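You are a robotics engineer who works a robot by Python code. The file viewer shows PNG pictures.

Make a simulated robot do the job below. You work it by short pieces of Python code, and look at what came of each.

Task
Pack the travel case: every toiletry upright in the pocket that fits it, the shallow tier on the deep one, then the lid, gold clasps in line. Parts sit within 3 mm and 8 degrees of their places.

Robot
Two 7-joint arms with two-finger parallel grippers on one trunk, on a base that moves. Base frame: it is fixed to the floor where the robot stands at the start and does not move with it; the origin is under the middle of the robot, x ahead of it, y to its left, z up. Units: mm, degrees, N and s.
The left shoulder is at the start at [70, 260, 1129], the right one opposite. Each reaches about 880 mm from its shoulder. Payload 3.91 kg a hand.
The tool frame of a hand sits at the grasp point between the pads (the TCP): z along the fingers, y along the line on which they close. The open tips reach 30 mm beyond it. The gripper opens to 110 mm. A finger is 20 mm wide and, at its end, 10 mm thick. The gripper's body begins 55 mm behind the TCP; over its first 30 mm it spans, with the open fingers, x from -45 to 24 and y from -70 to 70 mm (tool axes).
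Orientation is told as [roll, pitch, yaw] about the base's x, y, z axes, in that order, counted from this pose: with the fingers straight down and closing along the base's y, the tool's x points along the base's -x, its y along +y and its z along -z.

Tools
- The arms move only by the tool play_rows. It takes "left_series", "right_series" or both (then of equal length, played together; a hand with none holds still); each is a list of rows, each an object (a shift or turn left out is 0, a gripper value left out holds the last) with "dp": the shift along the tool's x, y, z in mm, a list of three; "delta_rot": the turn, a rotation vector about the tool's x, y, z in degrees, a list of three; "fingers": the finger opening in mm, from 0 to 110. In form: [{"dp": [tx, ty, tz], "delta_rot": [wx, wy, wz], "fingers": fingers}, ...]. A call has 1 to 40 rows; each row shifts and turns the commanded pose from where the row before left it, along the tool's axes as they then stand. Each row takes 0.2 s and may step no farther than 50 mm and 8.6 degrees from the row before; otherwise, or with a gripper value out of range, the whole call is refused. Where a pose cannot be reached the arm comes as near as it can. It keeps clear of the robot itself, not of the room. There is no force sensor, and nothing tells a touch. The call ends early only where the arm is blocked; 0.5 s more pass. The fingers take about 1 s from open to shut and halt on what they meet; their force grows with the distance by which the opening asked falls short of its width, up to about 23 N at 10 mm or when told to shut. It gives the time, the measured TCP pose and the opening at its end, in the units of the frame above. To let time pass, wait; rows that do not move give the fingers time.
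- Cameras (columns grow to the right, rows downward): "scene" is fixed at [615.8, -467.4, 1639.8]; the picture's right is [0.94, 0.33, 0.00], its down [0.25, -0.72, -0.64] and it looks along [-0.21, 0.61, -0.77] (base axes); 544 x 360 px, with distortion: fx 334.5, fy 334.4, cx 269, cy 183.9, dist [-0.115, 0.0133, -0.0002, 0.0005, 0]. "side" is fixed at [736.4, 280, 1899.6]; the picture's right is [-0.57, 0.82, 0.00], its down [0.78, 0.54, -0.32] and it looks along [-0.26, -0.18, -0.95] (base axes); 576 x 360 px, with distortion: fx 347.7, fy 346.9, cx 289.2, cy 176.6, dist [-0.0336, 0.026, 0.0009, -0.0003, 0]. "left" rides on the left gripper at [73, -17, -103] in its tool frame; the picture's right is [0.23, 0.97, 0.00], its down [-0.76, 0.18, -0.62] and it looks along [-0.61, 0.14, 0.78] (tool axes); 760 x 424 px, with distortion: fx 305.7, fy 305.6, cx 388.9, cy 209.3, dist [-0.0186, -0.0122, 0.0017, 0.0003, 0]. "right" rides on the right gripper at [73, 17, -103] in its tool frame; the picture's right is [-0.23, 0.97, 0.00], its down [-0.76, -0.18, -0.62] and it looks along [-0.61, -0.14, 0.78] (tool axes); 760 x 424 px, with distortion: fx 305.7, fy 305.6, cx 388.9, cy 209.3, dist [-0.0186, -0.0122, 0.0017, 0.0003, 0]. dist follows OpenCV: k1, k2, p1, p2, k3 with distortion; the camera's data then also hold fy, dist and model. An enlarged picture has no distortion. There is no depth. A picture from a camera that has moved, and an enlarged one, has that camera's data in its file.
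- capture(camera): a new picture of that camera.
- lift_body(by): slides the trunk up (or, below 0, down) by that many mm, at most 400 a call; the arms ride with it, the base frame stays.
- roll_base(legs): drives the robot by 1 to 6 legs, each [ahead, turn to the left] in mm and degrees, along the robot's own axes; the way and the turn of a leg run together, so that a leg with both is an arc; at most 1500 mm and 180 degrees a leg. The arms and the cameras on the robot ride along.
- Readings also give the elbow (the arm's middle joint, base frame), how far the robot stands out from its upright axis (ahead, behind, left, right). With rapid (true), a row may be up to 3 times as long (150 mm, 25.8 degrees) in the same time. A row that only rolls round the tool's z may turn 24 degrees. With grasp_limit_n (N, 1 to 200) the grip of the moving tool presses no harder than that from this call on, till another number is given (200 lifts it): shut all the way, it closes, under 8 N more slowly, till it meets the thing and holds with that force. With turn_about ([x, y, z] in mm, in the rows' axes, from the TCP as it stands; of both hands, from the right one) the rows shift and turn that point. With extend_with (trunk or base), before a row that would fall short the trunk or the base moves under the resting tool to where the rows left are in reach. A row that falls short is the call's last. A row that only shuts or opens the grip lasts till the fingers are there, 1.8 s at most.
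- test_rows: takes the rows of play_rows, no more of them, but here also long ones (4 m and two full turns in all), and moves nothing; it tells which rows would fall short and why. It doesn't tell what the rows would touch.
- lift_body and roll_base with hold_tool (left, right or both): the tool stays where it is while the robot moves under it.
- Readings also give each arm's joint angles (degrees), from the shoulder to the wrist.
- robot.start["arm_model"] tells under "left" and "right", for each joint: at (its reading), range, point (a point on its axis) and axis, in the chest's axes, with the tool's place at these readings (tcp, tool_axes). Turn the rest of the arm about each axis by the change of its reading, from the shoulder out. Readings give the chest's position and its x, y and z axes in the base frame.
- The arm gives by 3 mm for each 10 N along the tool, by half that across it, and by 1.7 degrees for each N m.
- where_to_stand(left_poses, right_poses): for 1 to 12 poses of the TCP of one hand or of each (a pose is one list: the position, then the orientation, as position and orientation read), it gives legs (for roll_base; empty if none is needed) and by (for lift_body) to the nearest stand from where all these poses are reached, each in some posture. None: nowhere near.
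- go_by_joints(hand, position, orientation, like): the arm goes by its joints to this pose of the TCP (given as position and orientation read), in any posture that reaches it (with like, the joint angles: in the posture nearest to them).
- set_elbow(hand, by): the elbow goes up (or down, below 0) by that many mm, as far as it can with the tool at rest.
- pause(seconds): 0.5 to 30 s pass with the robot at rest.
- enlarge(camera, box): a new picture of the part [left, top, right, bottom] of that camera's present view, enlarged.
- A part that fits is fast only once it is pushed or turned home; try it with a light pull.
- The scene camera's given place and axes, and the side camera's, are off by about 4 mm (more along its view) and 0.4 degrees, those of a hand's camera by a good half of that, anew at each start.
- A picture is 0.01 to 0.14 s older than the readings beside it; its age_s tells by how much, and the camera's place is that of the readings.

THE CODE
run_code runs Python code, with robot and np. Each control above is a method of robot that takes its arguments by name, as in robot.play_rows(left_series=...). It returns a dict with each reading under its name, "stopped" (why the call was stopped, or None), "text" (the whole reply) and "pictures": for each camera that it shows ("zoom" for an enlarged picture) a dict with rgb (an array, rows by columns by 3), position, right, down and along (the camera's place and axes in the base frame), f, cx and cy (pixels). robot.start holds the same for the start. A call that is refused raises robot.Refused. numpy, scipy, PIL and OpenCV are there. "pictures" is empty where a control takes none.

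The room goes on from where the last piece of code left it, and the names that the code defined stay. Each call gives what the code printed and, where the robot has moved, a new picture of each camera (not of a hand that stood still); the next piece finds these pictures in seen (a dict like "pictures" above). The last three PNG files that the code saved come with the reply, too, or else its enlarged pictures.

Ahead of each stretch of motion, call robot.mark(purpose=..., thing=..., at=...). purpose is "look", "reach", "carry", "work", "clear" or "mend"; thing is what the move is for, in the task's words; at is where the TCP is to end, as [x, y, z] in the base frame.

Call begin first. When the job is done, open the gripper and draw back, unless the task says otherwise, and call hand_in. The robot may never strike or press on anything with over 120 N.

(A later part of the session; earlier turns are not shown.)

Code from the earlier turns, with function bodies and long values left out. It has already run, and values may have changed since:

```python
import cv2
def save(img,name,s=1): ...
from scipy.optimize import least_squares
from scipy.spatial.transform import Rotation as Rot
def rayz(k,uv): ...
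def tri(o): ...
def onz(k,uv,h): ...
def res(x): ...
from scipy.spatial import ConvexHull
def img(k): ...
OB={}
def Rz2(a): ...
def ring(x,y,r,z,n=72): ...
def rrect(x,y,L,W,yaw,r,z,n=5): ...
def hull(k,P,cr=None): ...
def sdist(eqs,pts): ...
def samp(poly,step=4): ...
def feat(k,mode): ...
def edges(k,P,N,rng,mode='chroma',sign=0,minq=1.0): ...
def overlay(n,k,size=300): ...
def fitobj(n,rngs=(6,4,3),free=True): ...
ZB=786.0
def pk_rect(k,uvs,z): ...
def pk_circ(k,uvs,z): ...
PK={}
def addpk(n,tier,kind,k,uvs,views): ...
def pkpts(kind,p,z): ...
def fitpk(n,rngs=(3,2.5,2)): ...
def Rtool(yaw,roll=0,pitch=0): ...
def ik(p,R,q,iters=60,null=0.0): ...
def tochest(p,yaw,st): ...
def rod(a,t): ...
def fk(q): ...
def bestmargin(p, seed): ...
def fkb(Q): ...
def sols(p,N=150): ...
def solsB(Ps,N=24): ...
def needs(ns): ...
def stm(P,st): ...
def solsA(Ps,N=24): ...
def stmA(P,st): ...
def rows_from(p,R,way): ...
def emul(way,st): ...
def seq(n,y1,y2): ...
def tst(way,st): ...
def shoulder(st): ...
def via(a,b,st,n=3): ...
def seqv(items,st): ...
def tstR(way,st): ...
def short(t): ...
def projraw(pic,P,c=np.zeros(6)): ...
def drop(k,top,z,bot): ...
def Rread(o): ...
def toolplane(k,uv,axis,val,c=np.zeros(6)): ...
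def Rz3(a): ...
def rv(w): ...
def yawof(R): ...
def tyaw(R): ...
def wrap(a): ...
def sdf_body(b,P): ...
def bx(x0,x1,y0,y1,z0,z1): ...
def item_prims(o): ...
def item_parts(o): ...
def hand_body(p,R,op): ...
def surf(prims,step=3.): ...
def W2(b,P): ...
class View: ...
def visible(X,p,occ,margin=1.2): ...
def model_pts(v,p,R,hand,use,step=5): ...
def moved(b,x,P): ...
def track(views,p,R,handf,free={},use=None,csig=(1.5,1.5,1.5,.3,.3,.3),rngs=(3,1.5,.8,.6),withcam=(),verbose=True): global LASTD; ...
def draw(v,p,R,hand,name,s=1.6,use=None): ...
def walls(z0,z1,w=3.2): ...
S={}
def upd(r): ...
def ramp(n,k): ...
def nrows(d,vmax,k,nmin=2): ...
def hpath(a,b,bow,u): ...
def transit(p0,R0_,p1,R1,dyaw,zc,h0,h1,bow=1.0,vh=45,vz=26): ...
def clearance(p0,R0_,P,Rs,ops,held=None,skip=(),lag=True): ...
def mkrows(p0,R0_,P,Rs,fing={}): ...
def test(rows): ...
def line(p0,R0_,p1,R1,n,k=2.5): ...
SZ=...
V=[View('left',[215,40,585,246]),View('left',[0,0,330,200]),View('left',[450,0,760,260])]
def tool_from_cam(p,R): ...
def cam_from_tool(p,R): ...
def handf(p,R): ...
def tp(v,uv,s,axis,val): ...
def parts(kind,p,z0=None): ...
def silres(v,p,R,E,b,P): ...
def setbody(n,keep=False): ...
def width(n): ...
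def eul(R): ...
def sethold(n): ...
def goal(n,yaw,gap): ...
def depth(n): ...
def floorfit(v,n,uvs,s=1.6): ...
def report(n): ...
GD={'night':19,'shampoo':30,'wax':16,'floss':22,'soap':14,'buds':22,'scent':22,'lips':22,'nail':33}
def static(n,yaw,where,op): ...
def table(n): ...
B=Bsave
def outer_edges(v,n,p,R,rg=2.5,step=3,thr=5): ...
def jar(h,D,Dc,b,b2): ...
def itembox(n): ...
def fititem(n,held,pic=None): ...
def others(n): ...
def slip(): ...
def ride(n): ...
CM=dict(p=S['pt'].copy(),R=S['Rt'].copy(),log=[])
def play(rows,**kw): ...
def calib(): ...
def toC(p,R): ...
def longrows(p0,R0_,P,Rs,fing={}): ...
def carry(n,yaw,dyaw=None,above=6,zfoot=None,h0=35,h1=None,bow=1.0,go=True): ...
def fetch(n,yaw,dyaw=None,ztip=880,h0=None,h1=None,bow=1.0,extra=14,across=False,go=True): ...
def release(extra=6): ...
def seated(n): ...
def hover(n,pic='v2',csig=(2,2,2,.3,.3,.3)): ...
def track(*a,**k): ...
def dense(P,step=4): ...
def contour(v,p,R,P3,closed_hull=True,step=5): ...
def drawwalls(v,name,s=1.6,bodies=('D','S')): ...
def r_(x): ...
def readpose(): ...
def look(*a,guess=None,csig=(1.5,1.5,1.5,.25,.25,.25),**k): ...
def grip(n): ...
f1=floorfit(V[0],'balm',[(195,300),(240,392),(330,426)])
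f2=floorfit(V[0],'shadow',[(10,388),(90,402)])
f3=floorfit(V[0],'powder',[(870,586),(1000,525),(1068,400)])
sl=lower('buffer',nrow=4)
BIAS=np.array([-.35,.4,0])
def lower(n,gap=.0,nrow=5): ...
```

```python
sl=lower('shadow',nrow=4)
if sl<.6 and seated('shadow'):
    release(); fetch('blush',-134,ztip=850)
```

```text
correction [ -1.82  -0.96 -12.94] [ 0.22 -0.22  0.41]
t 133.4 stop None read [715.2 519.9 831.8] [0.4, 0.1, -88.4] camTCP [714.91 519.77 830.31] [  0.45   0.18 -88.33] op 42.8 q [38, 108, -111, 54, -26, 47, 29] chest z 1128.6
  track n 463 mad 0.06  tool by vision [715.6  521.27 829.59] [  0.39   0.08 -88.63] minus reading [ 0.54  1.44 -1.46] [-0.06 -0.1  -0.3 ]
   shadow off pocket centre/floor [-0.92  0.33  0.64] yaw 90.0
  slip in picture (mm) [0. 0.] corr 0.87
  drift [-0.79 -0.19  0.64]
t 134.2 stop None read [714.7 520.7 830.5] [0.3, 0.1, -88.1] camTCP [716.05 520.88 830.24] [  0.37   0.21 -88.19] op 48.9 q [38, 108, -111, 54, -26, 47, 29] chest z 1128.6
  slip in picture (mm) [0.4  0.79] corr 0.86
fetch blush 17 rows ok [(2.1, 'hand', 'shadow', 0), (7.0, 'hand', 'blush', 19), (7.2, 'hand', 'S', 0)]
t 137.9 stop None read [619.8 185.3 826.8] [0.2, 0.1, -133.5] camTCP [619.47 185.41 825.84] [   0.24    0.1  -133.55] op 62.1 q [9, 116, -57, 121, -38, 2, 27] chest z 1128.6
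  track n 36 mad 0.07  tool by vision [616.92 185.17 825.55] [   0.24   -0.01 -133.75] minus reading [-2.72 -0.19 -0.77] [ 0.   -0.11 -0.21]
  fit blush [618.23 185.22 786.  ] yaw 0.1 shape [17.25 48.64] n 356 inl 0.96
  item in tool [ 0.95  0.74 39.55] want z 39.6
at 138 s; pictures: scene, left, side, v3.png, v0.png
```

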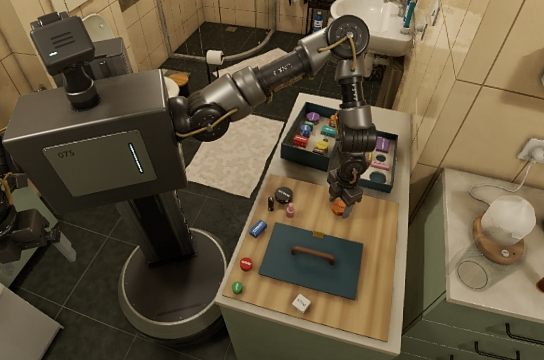

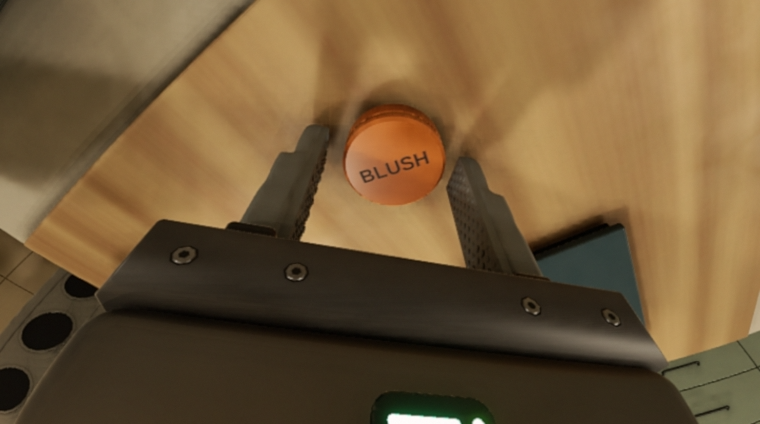

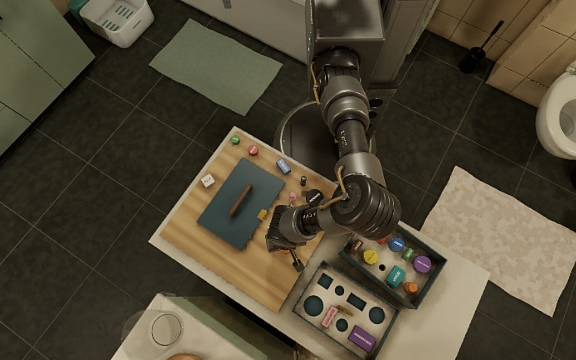

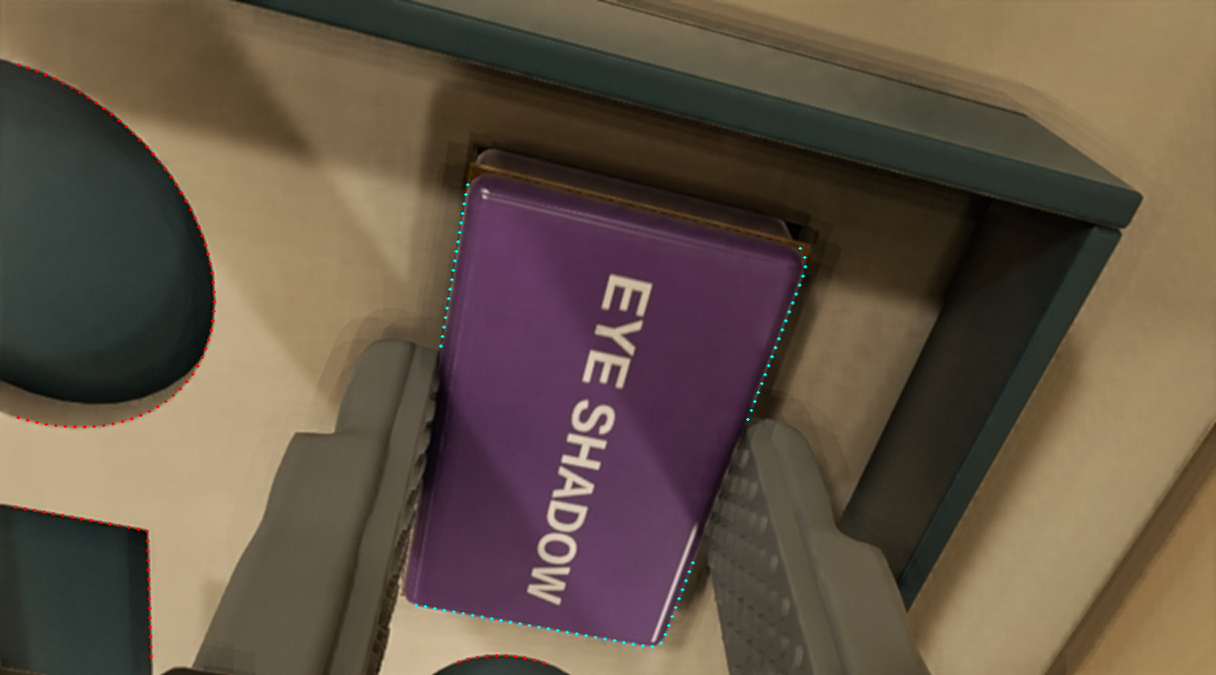

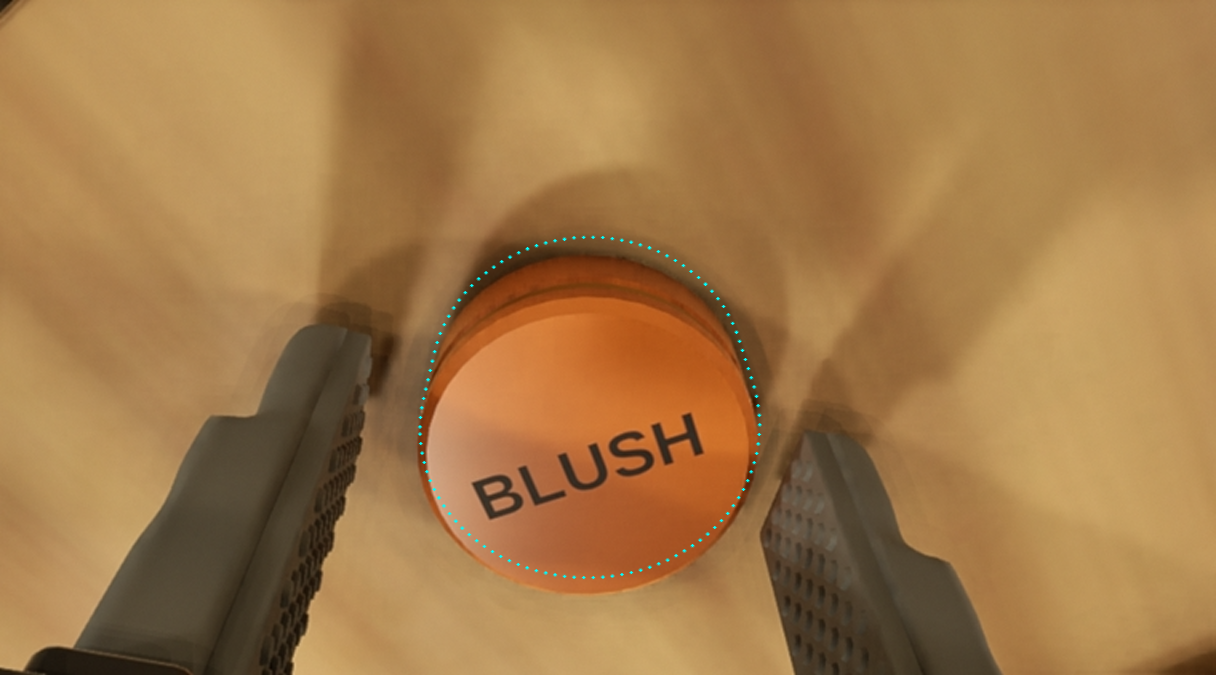

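```python
NOM={'blush':(619.8,187.39,16.8),'pills':(591.09,-148.34,19.3),'powder':(438.95,177.39,17.7),'lenses':(406.01,29.69,18.85),'balm':(416.2,-90.92,18.65),'eyes':(419.8,-164.09,21.6),'lips':(416.33,116.48,54.6),'nail':(479.82,116.23,54.5)}
def fititem(n,held,pic=None):
    o=OB[n]; b=B[n]; S['ibox']=itembox(n); v=View('left',S['ibox']); S['iview']=v; nf=sum(map(len,LASTD[1].values())); sz=.5 if nf>300 else 1.0; dzs=0
    for rg in (3,1.8,1.1):
        p,R=S['cp'],S['cR']; E,k=outer_edges(v,n,p,R,rg); p_=o['p'].copy(); y0=yawof(b['R']); t0=b['t'].copy(); ty=S['Rt'][:,1]
        p_[2]=NOM[n][2]
        if o['kind']=='box': p_[3:5]=np.array(SZ[n])-2.25
        else: p_[3]=SZ[n]-1.95
        def mk(x):
            q=p_.copy(); q[2]=x[2]; q[3]+=x[4]
            if o['kind']=='box': q[4]+=x[4]
            if o['kind']=='bot': q[4]+=x[5]; q[5]+=x[6]
            return q,dict(R=Rz3(y0+x[3]),t=np.r_[x[:2],ZB+x[7]])
        def r_(x):
            q,bb=mk(x); ps=item_parts(dict(kind=o['kind'],p=q))
            e=sdist([ConvexHull(v.proj(W2(bb,P),p,R)).equations for P in ps],E)/k
            e=np.sign(e)*np.sqrt(np.log1p((e/.2)**2))*.25
            pr=[(x[2]-p_[2])/.35,x[3]/(.4 if held or o['kind']!='box' else 1.5),x[4]/.17,x[5]/.7,x[6]/1.,(x[7]+dzs)/sz]
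            if held: pr.append(((bb['t']-S['pt'])@ty+.25)/.2)
            return np.r_[e,pr]
        s=least_squares(r_,np.r_[t0[:2],p_[2],0,0,0,0,0]); q,bb=mk(s.x); o['p']=q; sh=np.array([0,0,-s.x[7]]); dzs+=s.x[7]
        if not held and nf<300: sh[:2]=np.array(NOM[n][:2])-bb['t'][:2]
        bb['t']=bb['t']+sh; S['cp']=S['cp']+sh; S['pt']=S['pt']+sh; b.update(bb); setbody(n,keep=True)
    CM['log'][-1]=(CM['p'].copy(),CM['R'].copy(),S['pt'].copy(),S['Rt'].copy())
    print('  fit',n,b['t'],'yaw',round(yawof(b['R']),1),'shape',o['p'][2:],'dz %.2f'%dzs,'n',len(E),'inl %.2f'%np.mean(np.abs(s.fun[:len(E)])<.23),'tool',S['pt'])
    if pic:
        a=cv2.resize(v.rgb,None,fx=1.5,fy=1.5,interpolation=cv2.INTER_CUBIC)
        for P in b['parts']:
            q=v.proj(W2(b,P),S['cp'],S['cR']); cv2.polylines(a,[np.round((q[ConvexHull(q).vertices]*1.5+.25)*16).astype(np.int32)],True,(0,255,255),1,cv2.LINE_AA,4)
        save(a,pic+'.png')
fititem('blush',False,'v1'); print((B['blush']['t']-S['pt'])@S['Rt'],readpose()[0])
```

```text
fit blush [619.8  187.39 786.  ] yaw 0.1 shape [17.05 48.14] dz 1.34 n 357 inl 0.95 tool [618.17 186.73 824.2 ]
[ 1.61  0.56 38.21] [617.7  186.1  824.98]
at 138 s; pictures: v1.png
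```

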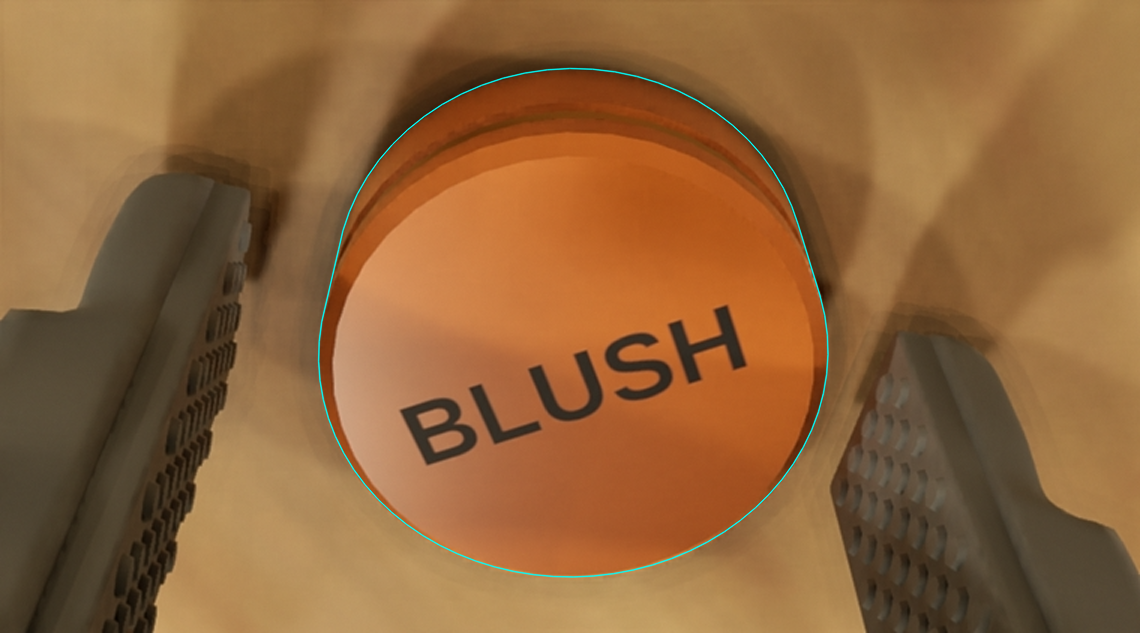

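```python
def grip(n,want=None):
    h=OB[n]['p'][2]; sh=PK[n]['tier']=='S'; want=want or (39.3 if sh else h-GD[n]+30); e=(B[n]['t']-S['pt'])@S['Rt']-[0,0,want]; rows=[]; p1=S['pt']; R1=S['Rt']
    dy=(wrap(yawof(B[n]['R'])-tyaw(S['Rt']))+45)%90-45 if OB[n]['kind']=='box' else 0
    if abs(e[1])>(2.3 if sh else 1.3) or abs(e[0])>2.5 or abs(dy)>1.5 or abs(e[2])>(1.25 if sh else 1.8):
        p1=S['pt']+S['Rt']@e; R1=Rz3(dy)@S['Rt']; rows=mkrows(S['pt'],S['Rt'],[p1],[R1]); print('  corrected by',e,dy)
    play(rows+[{'fingers':0}])
    nf=sum(map(len,LASTD[1].values()))
    look(use=others(n),guess=(p1,R1),csig=(.6,.6,.35 if not rows else .6,.15,.15,.15) if nf>200 else (.2,.2,.1),rngs=(2,1.2,.8,.6) if nf>200 else (3,))
    b=B[n]; q=(b['t']-S['pt'])@S['Rt']; b['t']=b['t']-S['Rt'][:,1]*(q[1]+.25); b['t'][2]=ZB
    if OB[n]['kind']=='box': b['R']=Rz3(-((wrap(yawof(b['R'])-tyaw(S['Rt']))+45)%90-45))@b['R']
    fititem(n,True,'v1'); sethold(n)
    v=S['iview']; b=B[n]; top=W2(b,b['parts'][-1][b['parts'][-1][:,2]>OB[n]['p'][2]-.05]); q=v.proj(top,S['cp'],S['cR'])
    m=np.zeros(v.rgb.shape[:2],np.uint8); c=q.mean(0); cv2.fillConvexPoly(m,cv2.convexHull((c+(q-c)*.85).astype(np.int32)),1); S['imask']=m; S['ik']=v.f/((top.mean(0)-S['cp'])@S['cR'])[2]
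grip('blush')
if abs(S['op']-47)<2.5 and carry('blush',-134,above=4,zfoot=846): hover('blush')
```

```text
t 139.0 stop None read [619.  186.1 826.5] [0.2, 0.1, -134.0] camTCP [619.88 185.94 825.54] [   0.28    0.19 -133.94] op 46.5 q [9, 116, -57, 121, -38, 2, 26] chest z 1128.5
  track n 44 mad 0.18  tool by vision [618.04 186.69 824.24] [   0.26    0.02 -134.22] minus reading [-1.4   0.67 -1.78] [-0.02 -0.16 -0.28]
  fit blush [619.08 187.95 786.  ] yaw 0.1 shape [16.84 48.11] dz 0.61 n 268 inl 0.98 tool [618.04 186.69 823.64]
  in hand [ 1.61 -0.3  37.64] yaw 134.29 tilt [0.17 0.2 ]
carry blush 17 rows ok [(12.6, 'hand', 'S', 18)]
t 142.9 stop None read [634.7 524.  838.1] [0.2, 0.1, -134.0] camTCP [634.78 525.34 836.13] [   0.13    0.09 -134.02] op 46.5 q [36, 118, -116, 75, -15, 37, -12] chest z 1128.3
  track n 546 mad 0.10  tool by vision [635.56 526.76 835.79] [   0.21    0.02 -134.29] minus reading [ 0.82  2.09 -1.33] [ 0.08 -0.07 -0.27]
   blush off pocket centre/floor [0.13 0.42 9.49] yaw -1.3
  slip in picture (mm) [0. 0.] corr 0.95
at 143 s; pictures: scene, left, side, v1.png, v2.png
```

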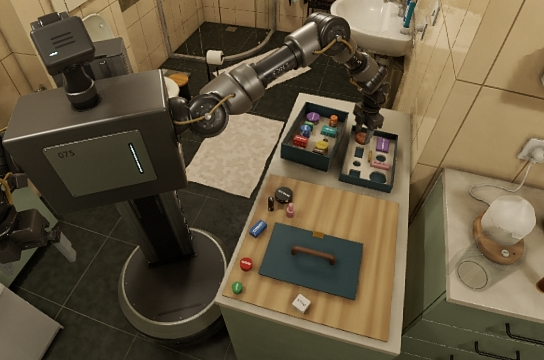

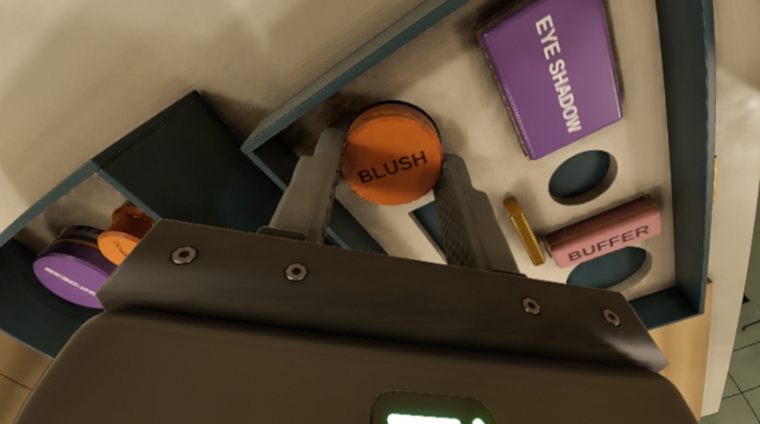

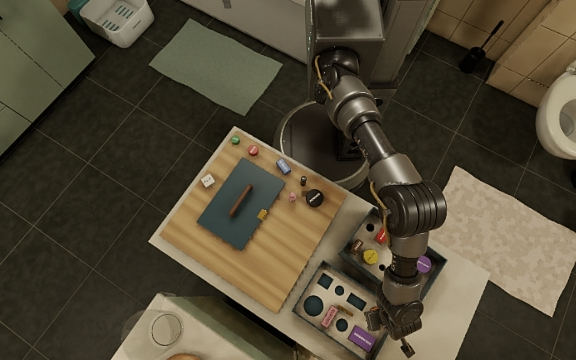

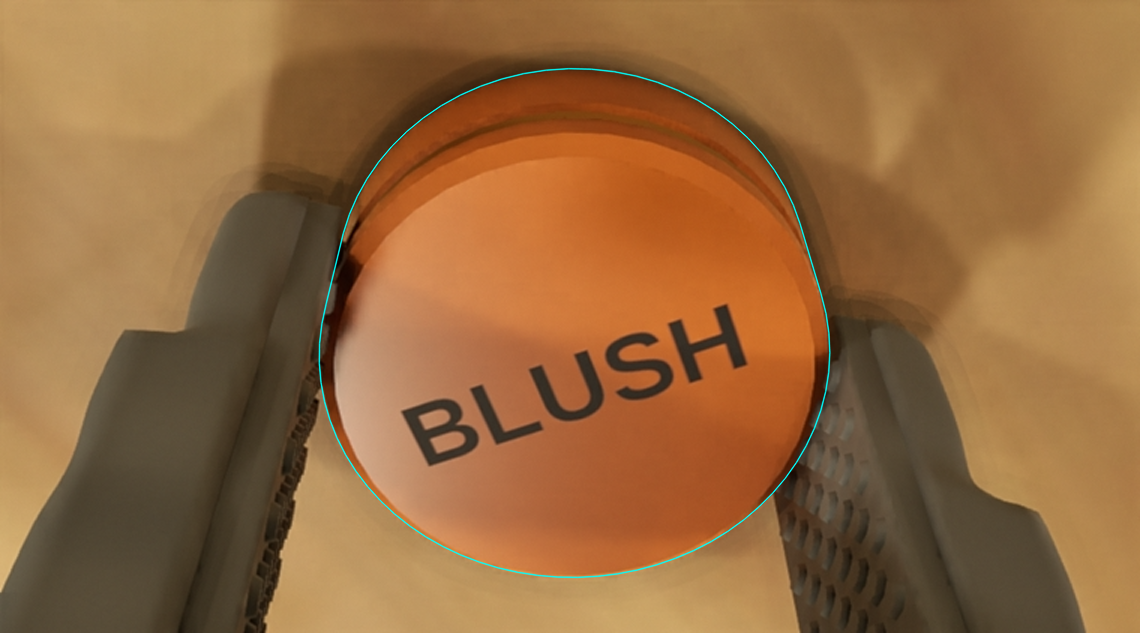

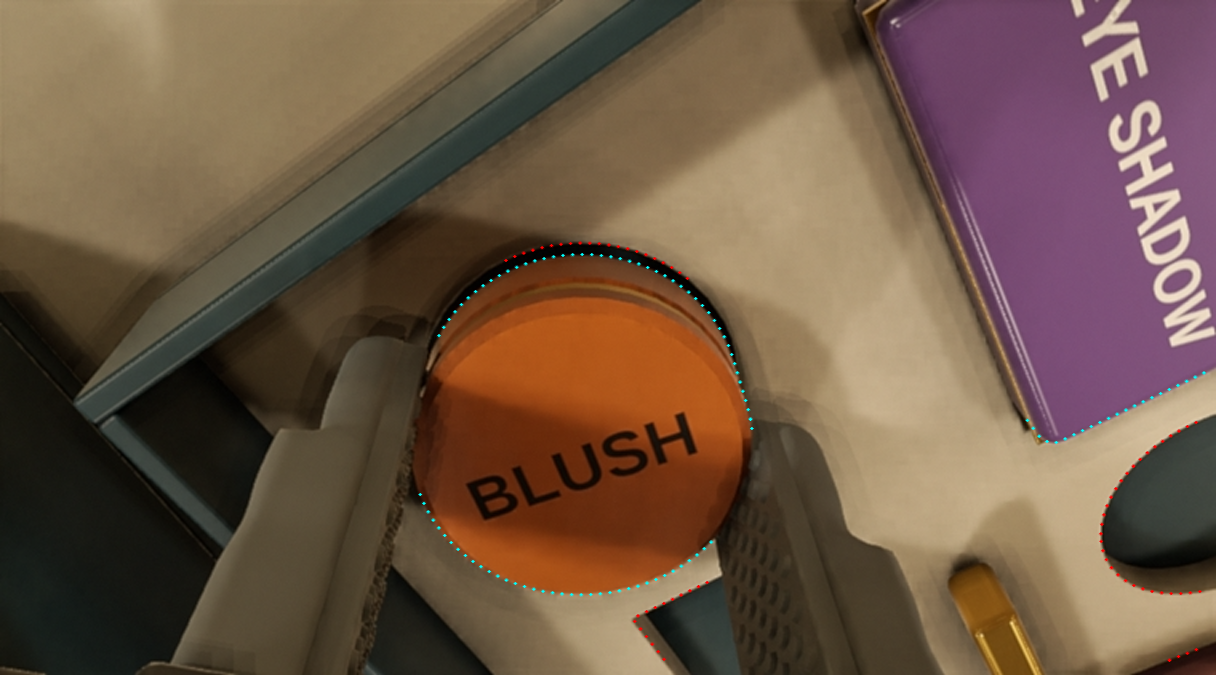

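```python
BIAS=np.array([-.1,.2,0])
sl=lower('blush',gap=.2,nrow=4)
if sl<.6 and seated('blush'):
    release(); fetch('pills',-110,ztip=862)
```

```text
correction [-0.14 -0.4  -9.29] [-0.03 -0.04  0.  ]
t 144.0 stop None read [634.8 527.  829.4] [0.2, 0.0, -134.0] camTCP [635.89 525.96 827.71] [   0.13    0.1  -134.01] op 46.5 q [37, 118, -118, 74, -14, 37, -12] chest z 1128.3
  track n 388 mad 0.09  tool by vision [635.22 526.89 827.09] [   0.22   -0.04 -134.27] minus reading [-0.13  0.41 -1.46] [ 0.1  -0.14 -0.25]
   blush off pocket centre/floor [-0.23  0.52  0.79] yaw -1.2
  slip in picture (mm) [0. 0.] corr 0.96
  drift [-0.09  0.32  0.6 ]
t 144.8 stop None read [636.2 525.5 828.8] [0.2, 0.0, -134.0] camTCP [635.53 527.07 828.21] [   0.16    0.03 -133.94] op 52.1 q [37, 118, -118, 74, -15, 37, -12] chest z 1128.3
  slip in picture (mm) [-0.28 -0.14] corr 0.97
fetch pills 27 rows ok [(1.7, 'hand', 'blush', 0), (6.7, 'hand', 'S', 0), (7.0, 'hand', 'pills', 29)]
t 150.5 stop None read [ 593.9 -148.7  827. ] [-0.1, 0.0, -110.0] camTCP [ 595.03 -149.74  827.69] [  -0.01   -0.07 -109.94] op 49.2 q [-59, 138, 26, 112, -44, 8, 94] chest z 1130.0
  track n 499 mad 0.07  tool by vision [ 592.43 -148.04  825.47] [  -0.1    -0.15 -110.18] minus reading [-2.04  1.18 -1.87] [-0.09 -0.08 -0.23]
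  fit pills [ 591.51 -147.42  786.  ] yaw 69.7 shape [19.29 35.82 35.82 69.84] dz 0.15 n 364 inl 0.89 tool [ 592.43 -148.04  825.32]
  item in tool [ 0.37 -1.01 39.32] want z 39.6
at 151 s; pictures: scene, left, side, v3.png, v0.png
```

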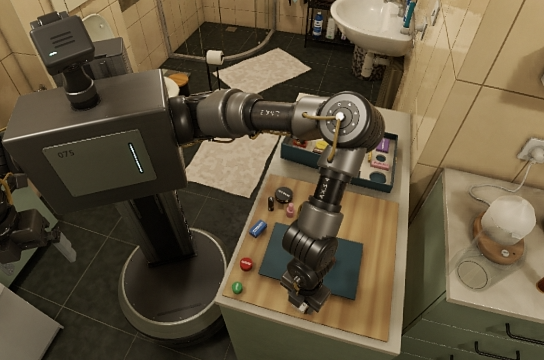

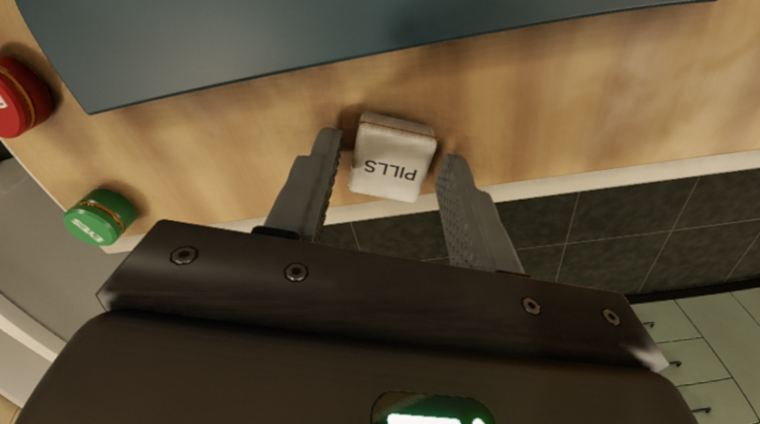

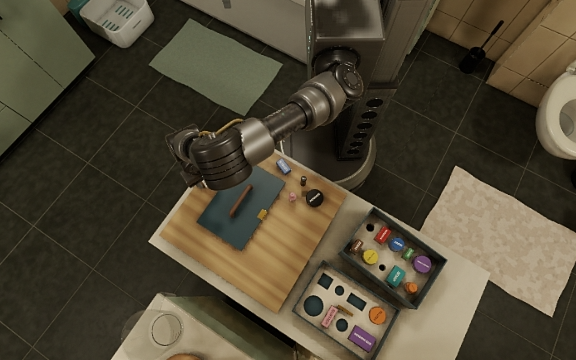

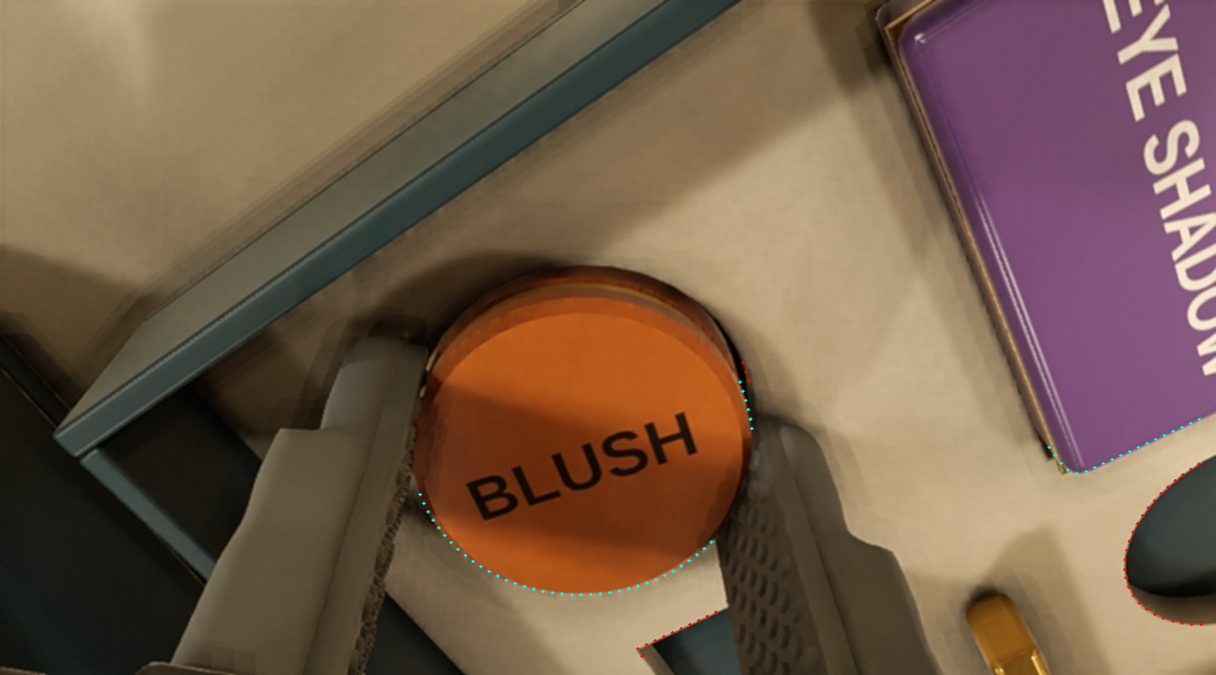

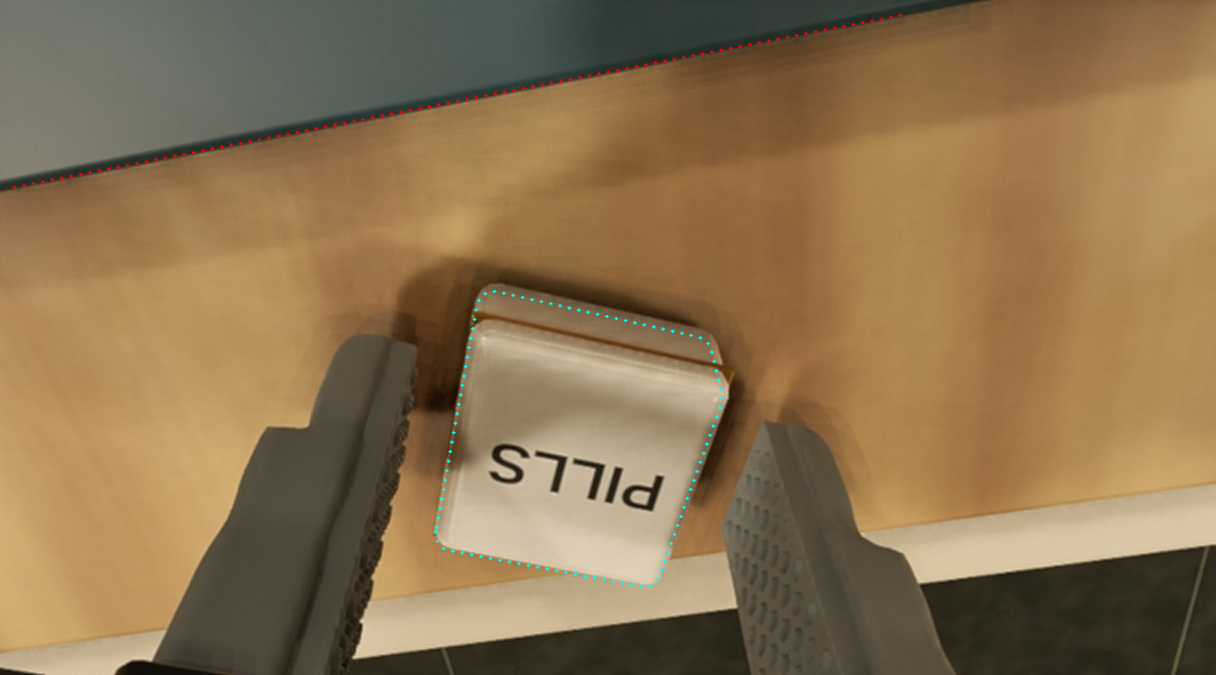

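```python
grip('pills')
if abs(S['op']-35)<2.5 and carry('pills',-89,above=5,zfoot=858): hover('pills')
```

```text
t 151.5 stop None read [ 594.2 -148.9  826.9] [-0.1, 0.0, -110.0] camTCP [ 595.35 -149.87  827.52] [  -0.03   -0.1  -109.96] op 34.8 q [-59, 138, 26, 112, -43, 8, 94] chest z 1130.0
  track n 495 mad 0.06  tool by vision [ 592.94 -148.16  825.29] [  -0.08   -0.16 -110.2 ] minus reading [-1.83  1.22 -1.92] [-0.05 -0.06 -0.24]
  fit pills [ 592.66 -147.86  786.  ] yaw 69.9 shape [19.39 35.8  35.8  69.84] dz 0.08 n 231 inl 0.85 tool [ 592.94 -148.16  825.2 ]
  in hand [ 0.29 -0.32 39.2 ] yaw -179.91 tilt [-0.08 -0.16]
carry pills 21 rows ok [(16.9, 'hand', 'S', 20), (17.6, 'held', 'S', 19)]
t 156.2 stop None read [641.6 347.2 841.1] [-0.2, -0.3, -88.6] camTCP [641.18 347.32 840.15] [ -0.33  -0.2  -88.46] op 34.8 q [36, 122, -88, 103, -39, 16, 44] chest z 1130.0
  track n 690 mad 0.14  tool by vision [640.78 348.27 840.15] [ -0.26  -0.31 -88.99] minus reading [-0.61  1.01 -0.48] [ 0.07 -0.11 -0.53]
   pills off pocket centre/floor [-0.09  0.21 12.29] yaw 89.9
  slip in picture (mm) [ 0.   -0.13] corr 0.91
at 156 s; pictures: scene, left, side, v1.png, v2.png
```

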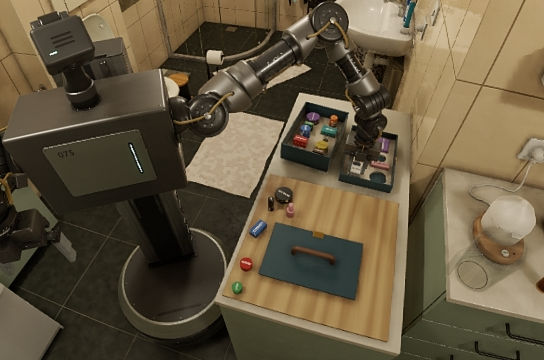

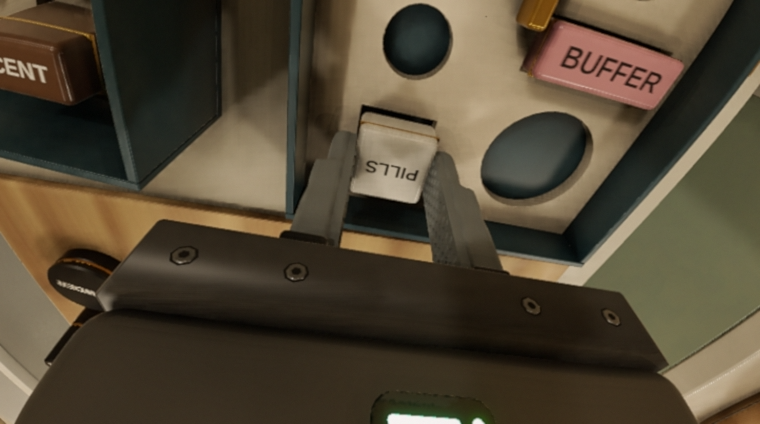

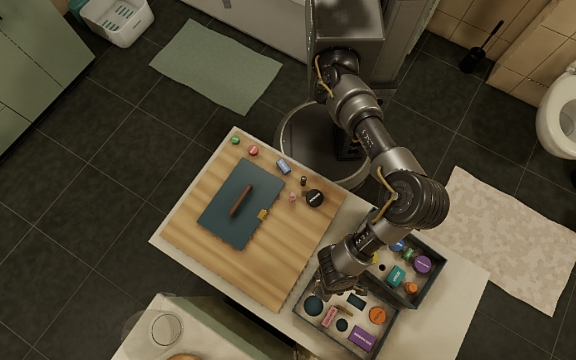

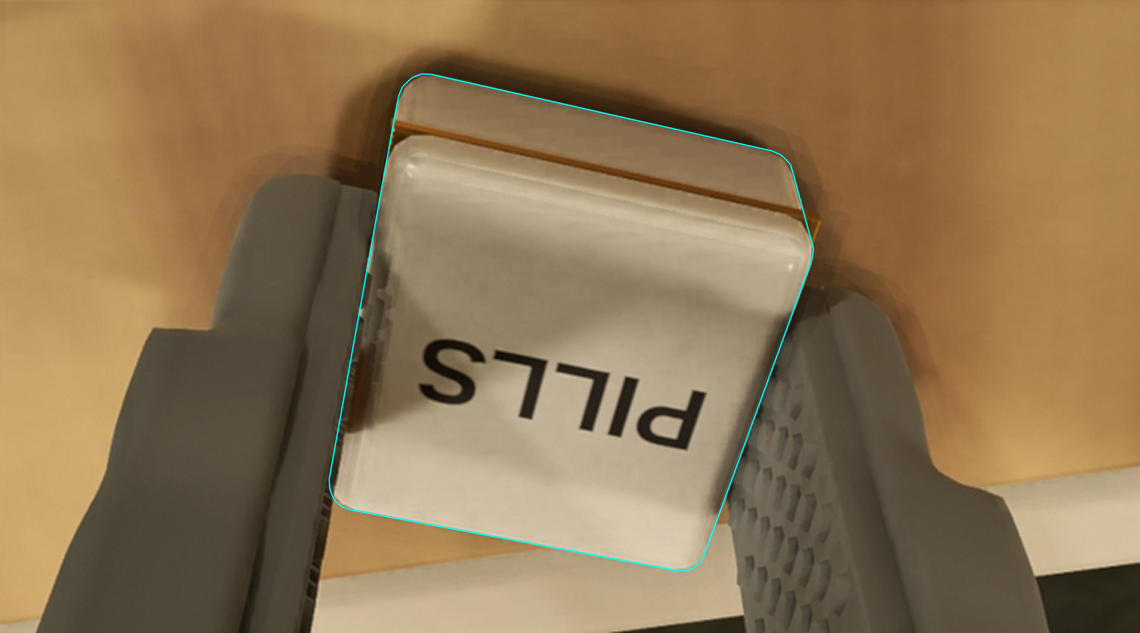

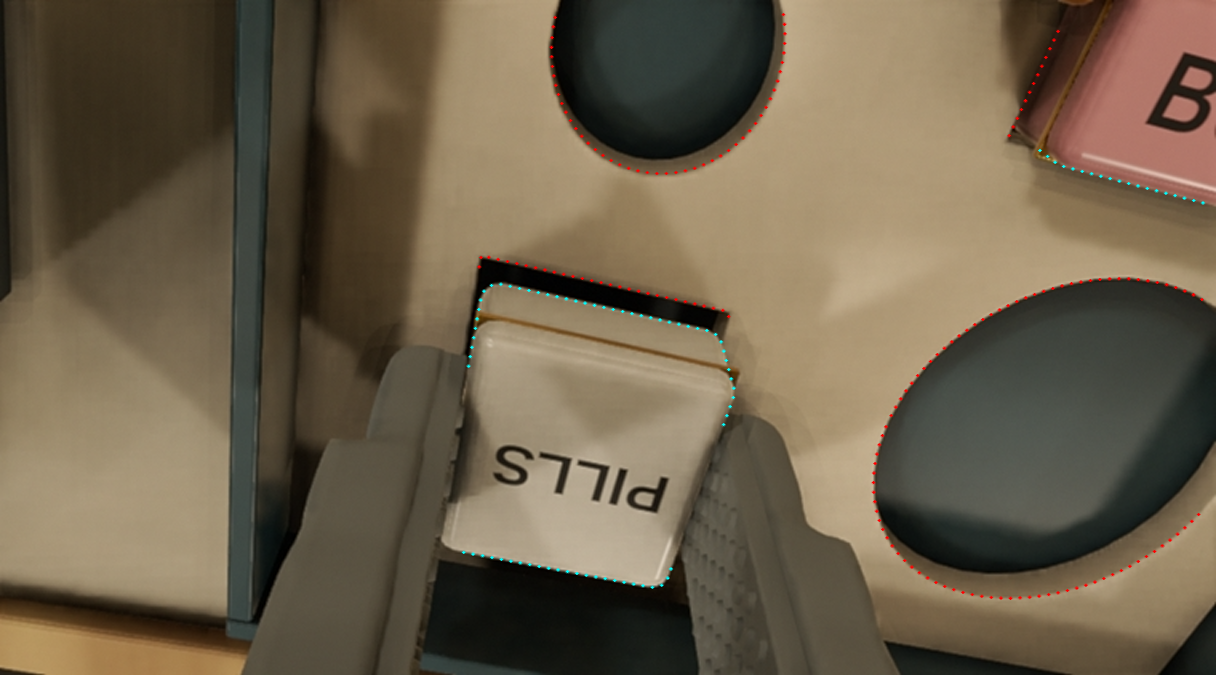

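```python
sl=lower('pills',nrow=4)
if sl<.6 and seated('pills'): release()
def seq2(a,b,z1,z2,up,y1,y2,st):
    s=[(*a,z1+50,y1),(*a,z1,y1),(*a,up,y1),(*b,up,y2),(*b,z2-3,y2),(*b,z2+50,y2)]
    return s[:3]+via(s[2],s[3],st)+s[3:]
YW={'lips':(250,266),'nail':(250,266),'powder':(140,136),'lenses':(250,271),'balm':(180,240),'eyes':(220,260)}
for st in [(0,0,-10,1230),(0,0,-12,1240),(0,0,-14,1240),(0,0,-14,1260),(0,0,-16,1250),(0,0,-18,1270)]:
    o={n[:4]:short(tstR(seqv([(n,*YW[n])],st),st)) for n in YW}
    o['tier']=short(tstR(seq2((678,442),(468,474),829,897,925,91,266,st),st)); o['lid']=short(tstR(seq2((585,-12),(468,474),848,946,972,183,266,st),st))
    print(st,o)
```

```text
correction [ -0.03  -0.31 -12.29] [ 0.15 -0.18  0.15]
t 157.3 stop None read [642.6 346.3 829.2] [0.2, -0.2, -88.4] camTCP [641.81 346.72 829.4 ] [  0.21  -0.11 -88.4 ] op 34.8 q [36, 121, -89, 102, -38, 15, 45] chest z 1130.0
  track n 697 mad 0.08  tool by vision [641.52 347.71 828.98] [  0.19  -0.23 -88.7 ] minus reading [-0.69  1.2  -0.32] [-0.02 -0.12 -0.31]
   pills off pocket centre/floor [ 0.95 -0.31  1.12] yaw 90.1
  slip in picture (mm) [ 0.   -0.13] corr 0.93
  drift [ 0.87 -0.45  1.12]
t 158.0 stop None read [643.  345.2 828.6] [0.2, -0.2, -88.4] camTCP [642.89 345.85 830.3 ] [  0.16  -0.19 -88.43] op 40.9 q [36, 120, -89, 102, -38, 14, 45] chest z 1130.0
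  slip in picture (mm) [-0.13 -0.65] corr 0.93
(0, 0, -10, 1230) {'lips': 'ok', 'nail': 'ok', 'powd': 'ok', 'lens': 'ok', 'balm': 'r9 joint 3 29.0', 'eyes': 'ok', 'tier': 'ok', 'lid': 'ok'}
(0, 0, -12, 1240) {'lips': 'ok', 'nail': 'ok', 'powd': 'ok', 'lens': 'ok', 'balm': 'r9 joint 3 10.0', 'eyes': 'ok', 'tier': 'ok', 'lid': 'ok'}
(0, 0, -14, 1240) {'lips': 'ok', 'nail': 'ok', 'powd': 'ok', 'lens': 'ok', 'balm': 'ok', 'eyes': 'ok', 'tier': 'ok', 'lid': 'r8 joint 3, 5 9.0'}
(0, 0, -14, 1260) {'lips': 'ok', 'nail': 'ok', 'powd': 'ok', 'lens': 'ok', 'balm': 'ok', 'eyes': 'ok', 'tier': 'ok', 'lid': 'r10 joint 3, 5 15.0'}
(0, 0, -16, 1250) {'lips': 'ok', 'nail': 'ok', 'powd': 'ok', 'lens': 'ok', 'balm': 'ok', 'eyes': 'ok', 'tier': 'ok', 'lid': 'r8 joint 3, 5 25.0'}
(0, 0, -18, 1270) {'lips': 'ok', 'nail': 'ok', 'powd': 'ok', 'lens': 'ok', 'balm': 'ok', 'eyes': 'ok', 'tier': 'ok', 'lid': 'ok'}
at 158 s; pictures: scene, left, side, v3.png
```

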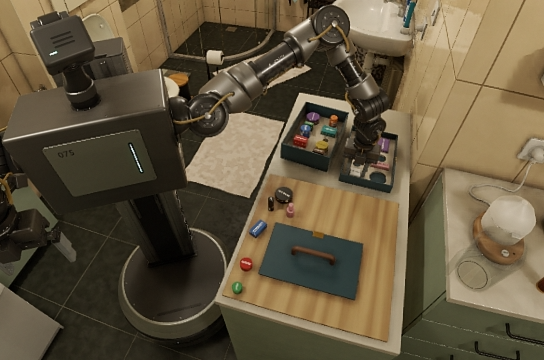

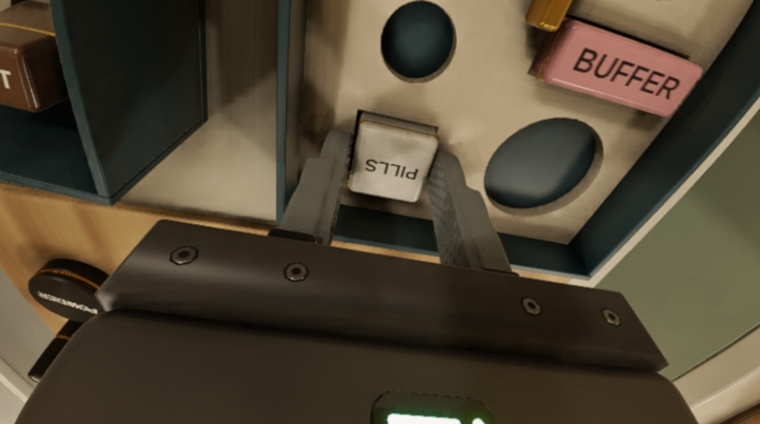

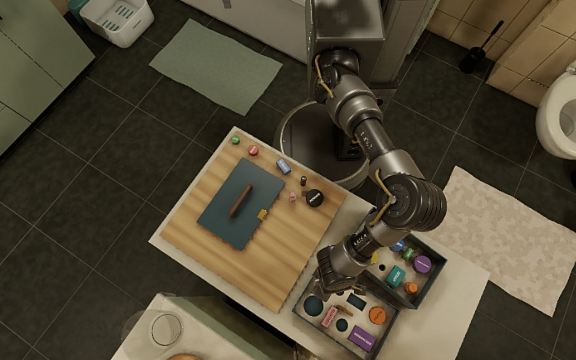

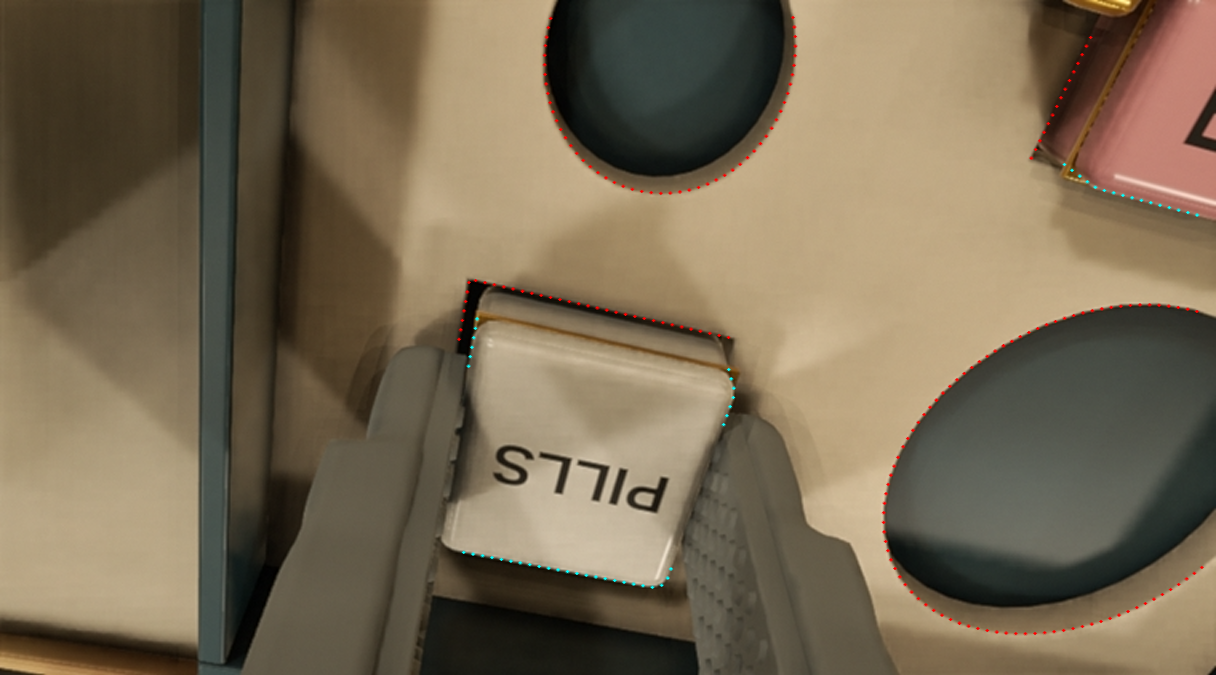

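```python
robot.mark(purpose='clear',thing='pills',at=[642,347,959])
r=robot.lift_body(by=130); upd(r)
robot.mark(purpose='reach',thing='lenses',at=[406,30,826])
r=robot.roll_base(legs=[[0,37]],hold_tool='left'); print(r['text']); upd(r)
```

```text
t 160.2 stop None read [641.5 345.7 958.4] [0.2, -0.1, -88.4] camTCP [643.53 345.28 959.14] [  0.15  -0.08 -88.37] op 40.9 q [36, 121, -89, 103, -38, 15, 45] chest z 1256.7
clock: 163.4
left_position: [641.6, 347.3, 960.2]
left_orientation: [0.0, -0.3, -88.1]
left_opening: 40.9
left_joint angles: [24.9, 98.3, -42.8, 98.0, -71.3, 5.2, 43.3]
left_elbow: [447.6, 462.1, 1295.5]
right_position: [230.6, -311.3, 1257.1]
right_orientation: [-0.1, 0.0, -37.1]
right_opening: 110.2
right_joint angles: [131.3, 19.4, -85.1, 120.9, -84.0, 42.7, -164.5]
right_elbow: [59.8, -493.3, 1500.1]
trunk travel left (down, up): [-768.0, 172.0]
robot x, y, heading: [-0.3, -2.0, -37.2]
stands out: [422.0, 284.0, 734.0, 418.0]
chest position: [1.0, 0.7, 1256.7]
chest axes: [[0.7964, -0.6048, -0.0004], [0.6048, 0.7964, 0.0], [0.0003, -0.0002, 1.0]]
cut short: leg 1
t 163.4 stop None read [641.6 347.3 960.2] [0.0, -0.3, -88.1] camTCP [641.7  347.98 960.83] [ -0.06  -0.19 -88.04] op 40.9 q [25, 98, -43, 98, -71, 5, 43] chest z 1256.7
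at 163 s; pictures: scene, right, left, side
```

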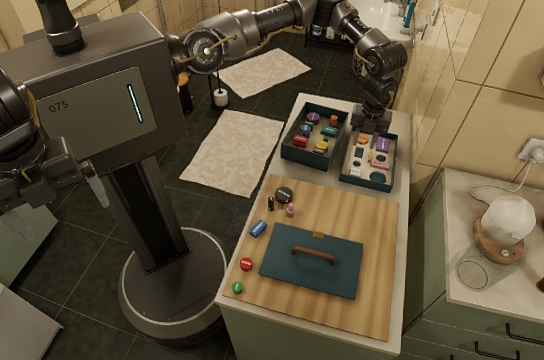

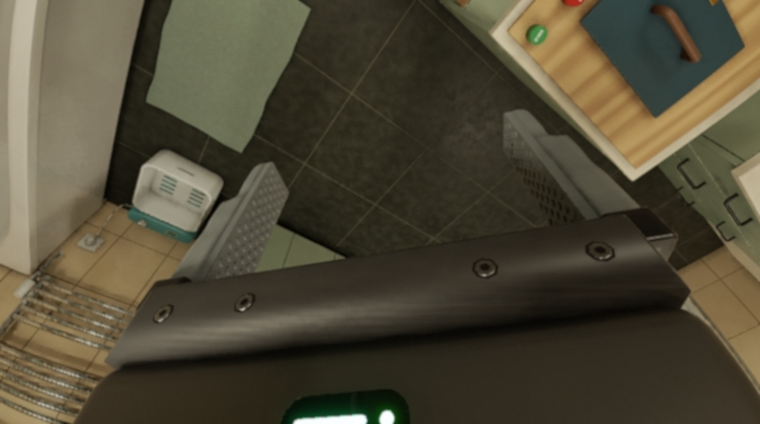

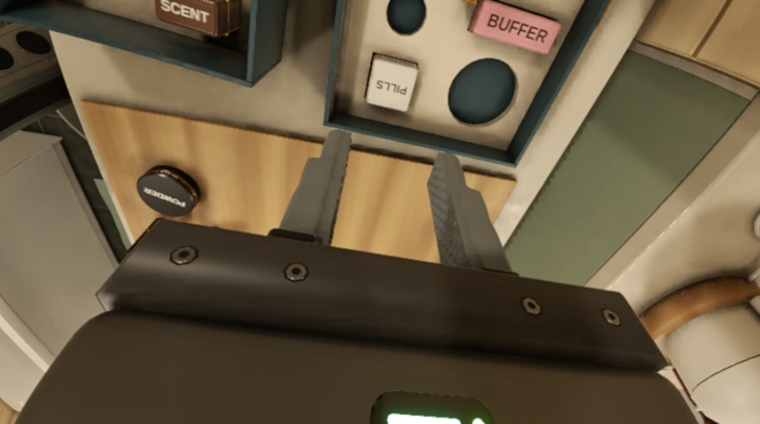

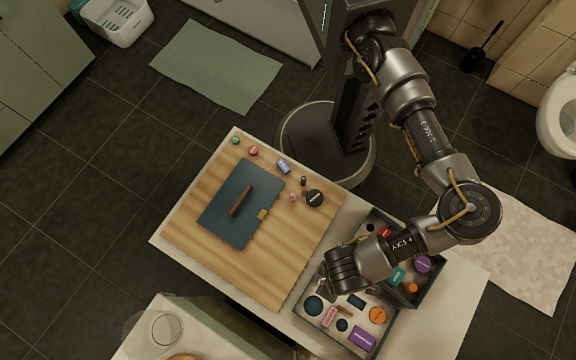

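```python
st=(S['st'][0],S['st'][1],S['st'][2],1256.7)
tgt=np.array([416.2,-90.9,925.]); yaw=-165
pc_,Rc_=tochest(tgt,yaw,st)
qB,ep,er,ps=ik(pc_,Rc_,np.array([105,15,-125,120,-55,-5,20.]),50,.1); print(np.round(qB),ep,er)
qA=np.array(S['q'])
for u in np.linspace(0,1,11):
    t,R,ps,ax=fk(qA+(qB-qA)*u); w=lambda p:np.round(np.r_[Rz2(st[2])@p[:2],p[2]+st[3]])
    print(round(u,1),'tcp',w(t),'tip',w(t+R[:,2]*30)[2],'tilt',round(np.degrees(np.arccos(-R[2,2]))),'elbow',w(ps[3]),'j5',w(ps[4]))
for h in (-37.2,):
    print(short(tstR(seqv([('balm',195,250)],(0,0,h,1256.7)),(0,0,h,1256.7))),short(tstR(seqv([('eyes',220,260)],(0,0,h,1256.7)),(0,0,h,1256.7))),short(tstR(seqv([('powder',140,136)],(0,0,h,1256.7)),(0,0,h,1256.7))))
```

```text
[  97.   24. -117.  129.  -67.  -10.   63.] 3.228085657724633e-13 7.878701318980202e-14
0.0 tcp [641. 349. 959.] tip 929.0 tilt 0 elbow [ 446.  462. 1297.] j5 [ 636.  344. 1226.]
0.1 tcp [618. 286. 913.] tip 883.0 tilt 6 elbow [ 463.  451. 1252.] j5 [ 633.  307. 1179.]
0.2 tcp [595. 217. 882.] tip 853.0 tilt 12 elbow [ 483.  428. 1214.] j5 [ 627.  257. 1144.]
0.3 tcp [569. 145. 865.] tip 836.0 tilt 16 elbow [ 506.  395. 1185.] j5 [ 618.  199. 1122.]
0.4 tcp [540.  78. 860.] tip 832.0 tilt 19 elbow [ 530.  354. 1167.] j5 [ 603.  138. 1113.]
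0.5 tcp [510.  20. 865.] tip 837.0 tilt 20 elbow [ 552.  306. 1160.] j5 [ 583.   78. 1115.]
0.6 tcp [479. -26. 875.] tip 846.0 tilt 19 elbow [ 570.  255. 1166.] j5 [ 556.   25. 1126.]
0.7 tcp [452. -59. 887.] tip 858.0 tilt 17 elbow [ 583.  202. 1183.] j5 [ 525.  -21. 1141.]
0.8 tcp [431. -80. 900.] tip 870.0 tilt 13 elbow [ 589.  150. 1210.] j5 [ 492.  -57. 1159.]
0.9 tcp [418. -89. 912.] tip 882.0 tilt 7 elbow [ 587.  100. 1245.] j5 [ 457.  -83. 1176.]
code70:9: RuntimeWarning: invalid value encountered in arccos
  print(round(u,1),'tcp',w(t),'tip',w(t+R[:,2]*30)[2],'tilt',round(np.degrees(np.arccos(-R[2,2]))),'elbow',w(ps[3]),'j5',w(ps[4]))
Traceback (most recent call last):
  File "code70", line 9, in <module>
    print(round(u,1),'tcp',w(t),'tip',w(t+R[:,2]*30)[2],'tilt',round(np.degrees(np.arccos(-R[2,2]))),'elbow',w(ps[3]),'j5',w(ps[4]))
                                                               ~~~~~^^^^^^^^^^^^^^^^^^^^^^^^^^^^^^^^
ValueError: cannot convert float NaN to integer
at 163 s; pictures: none, as the robot has not moved
```

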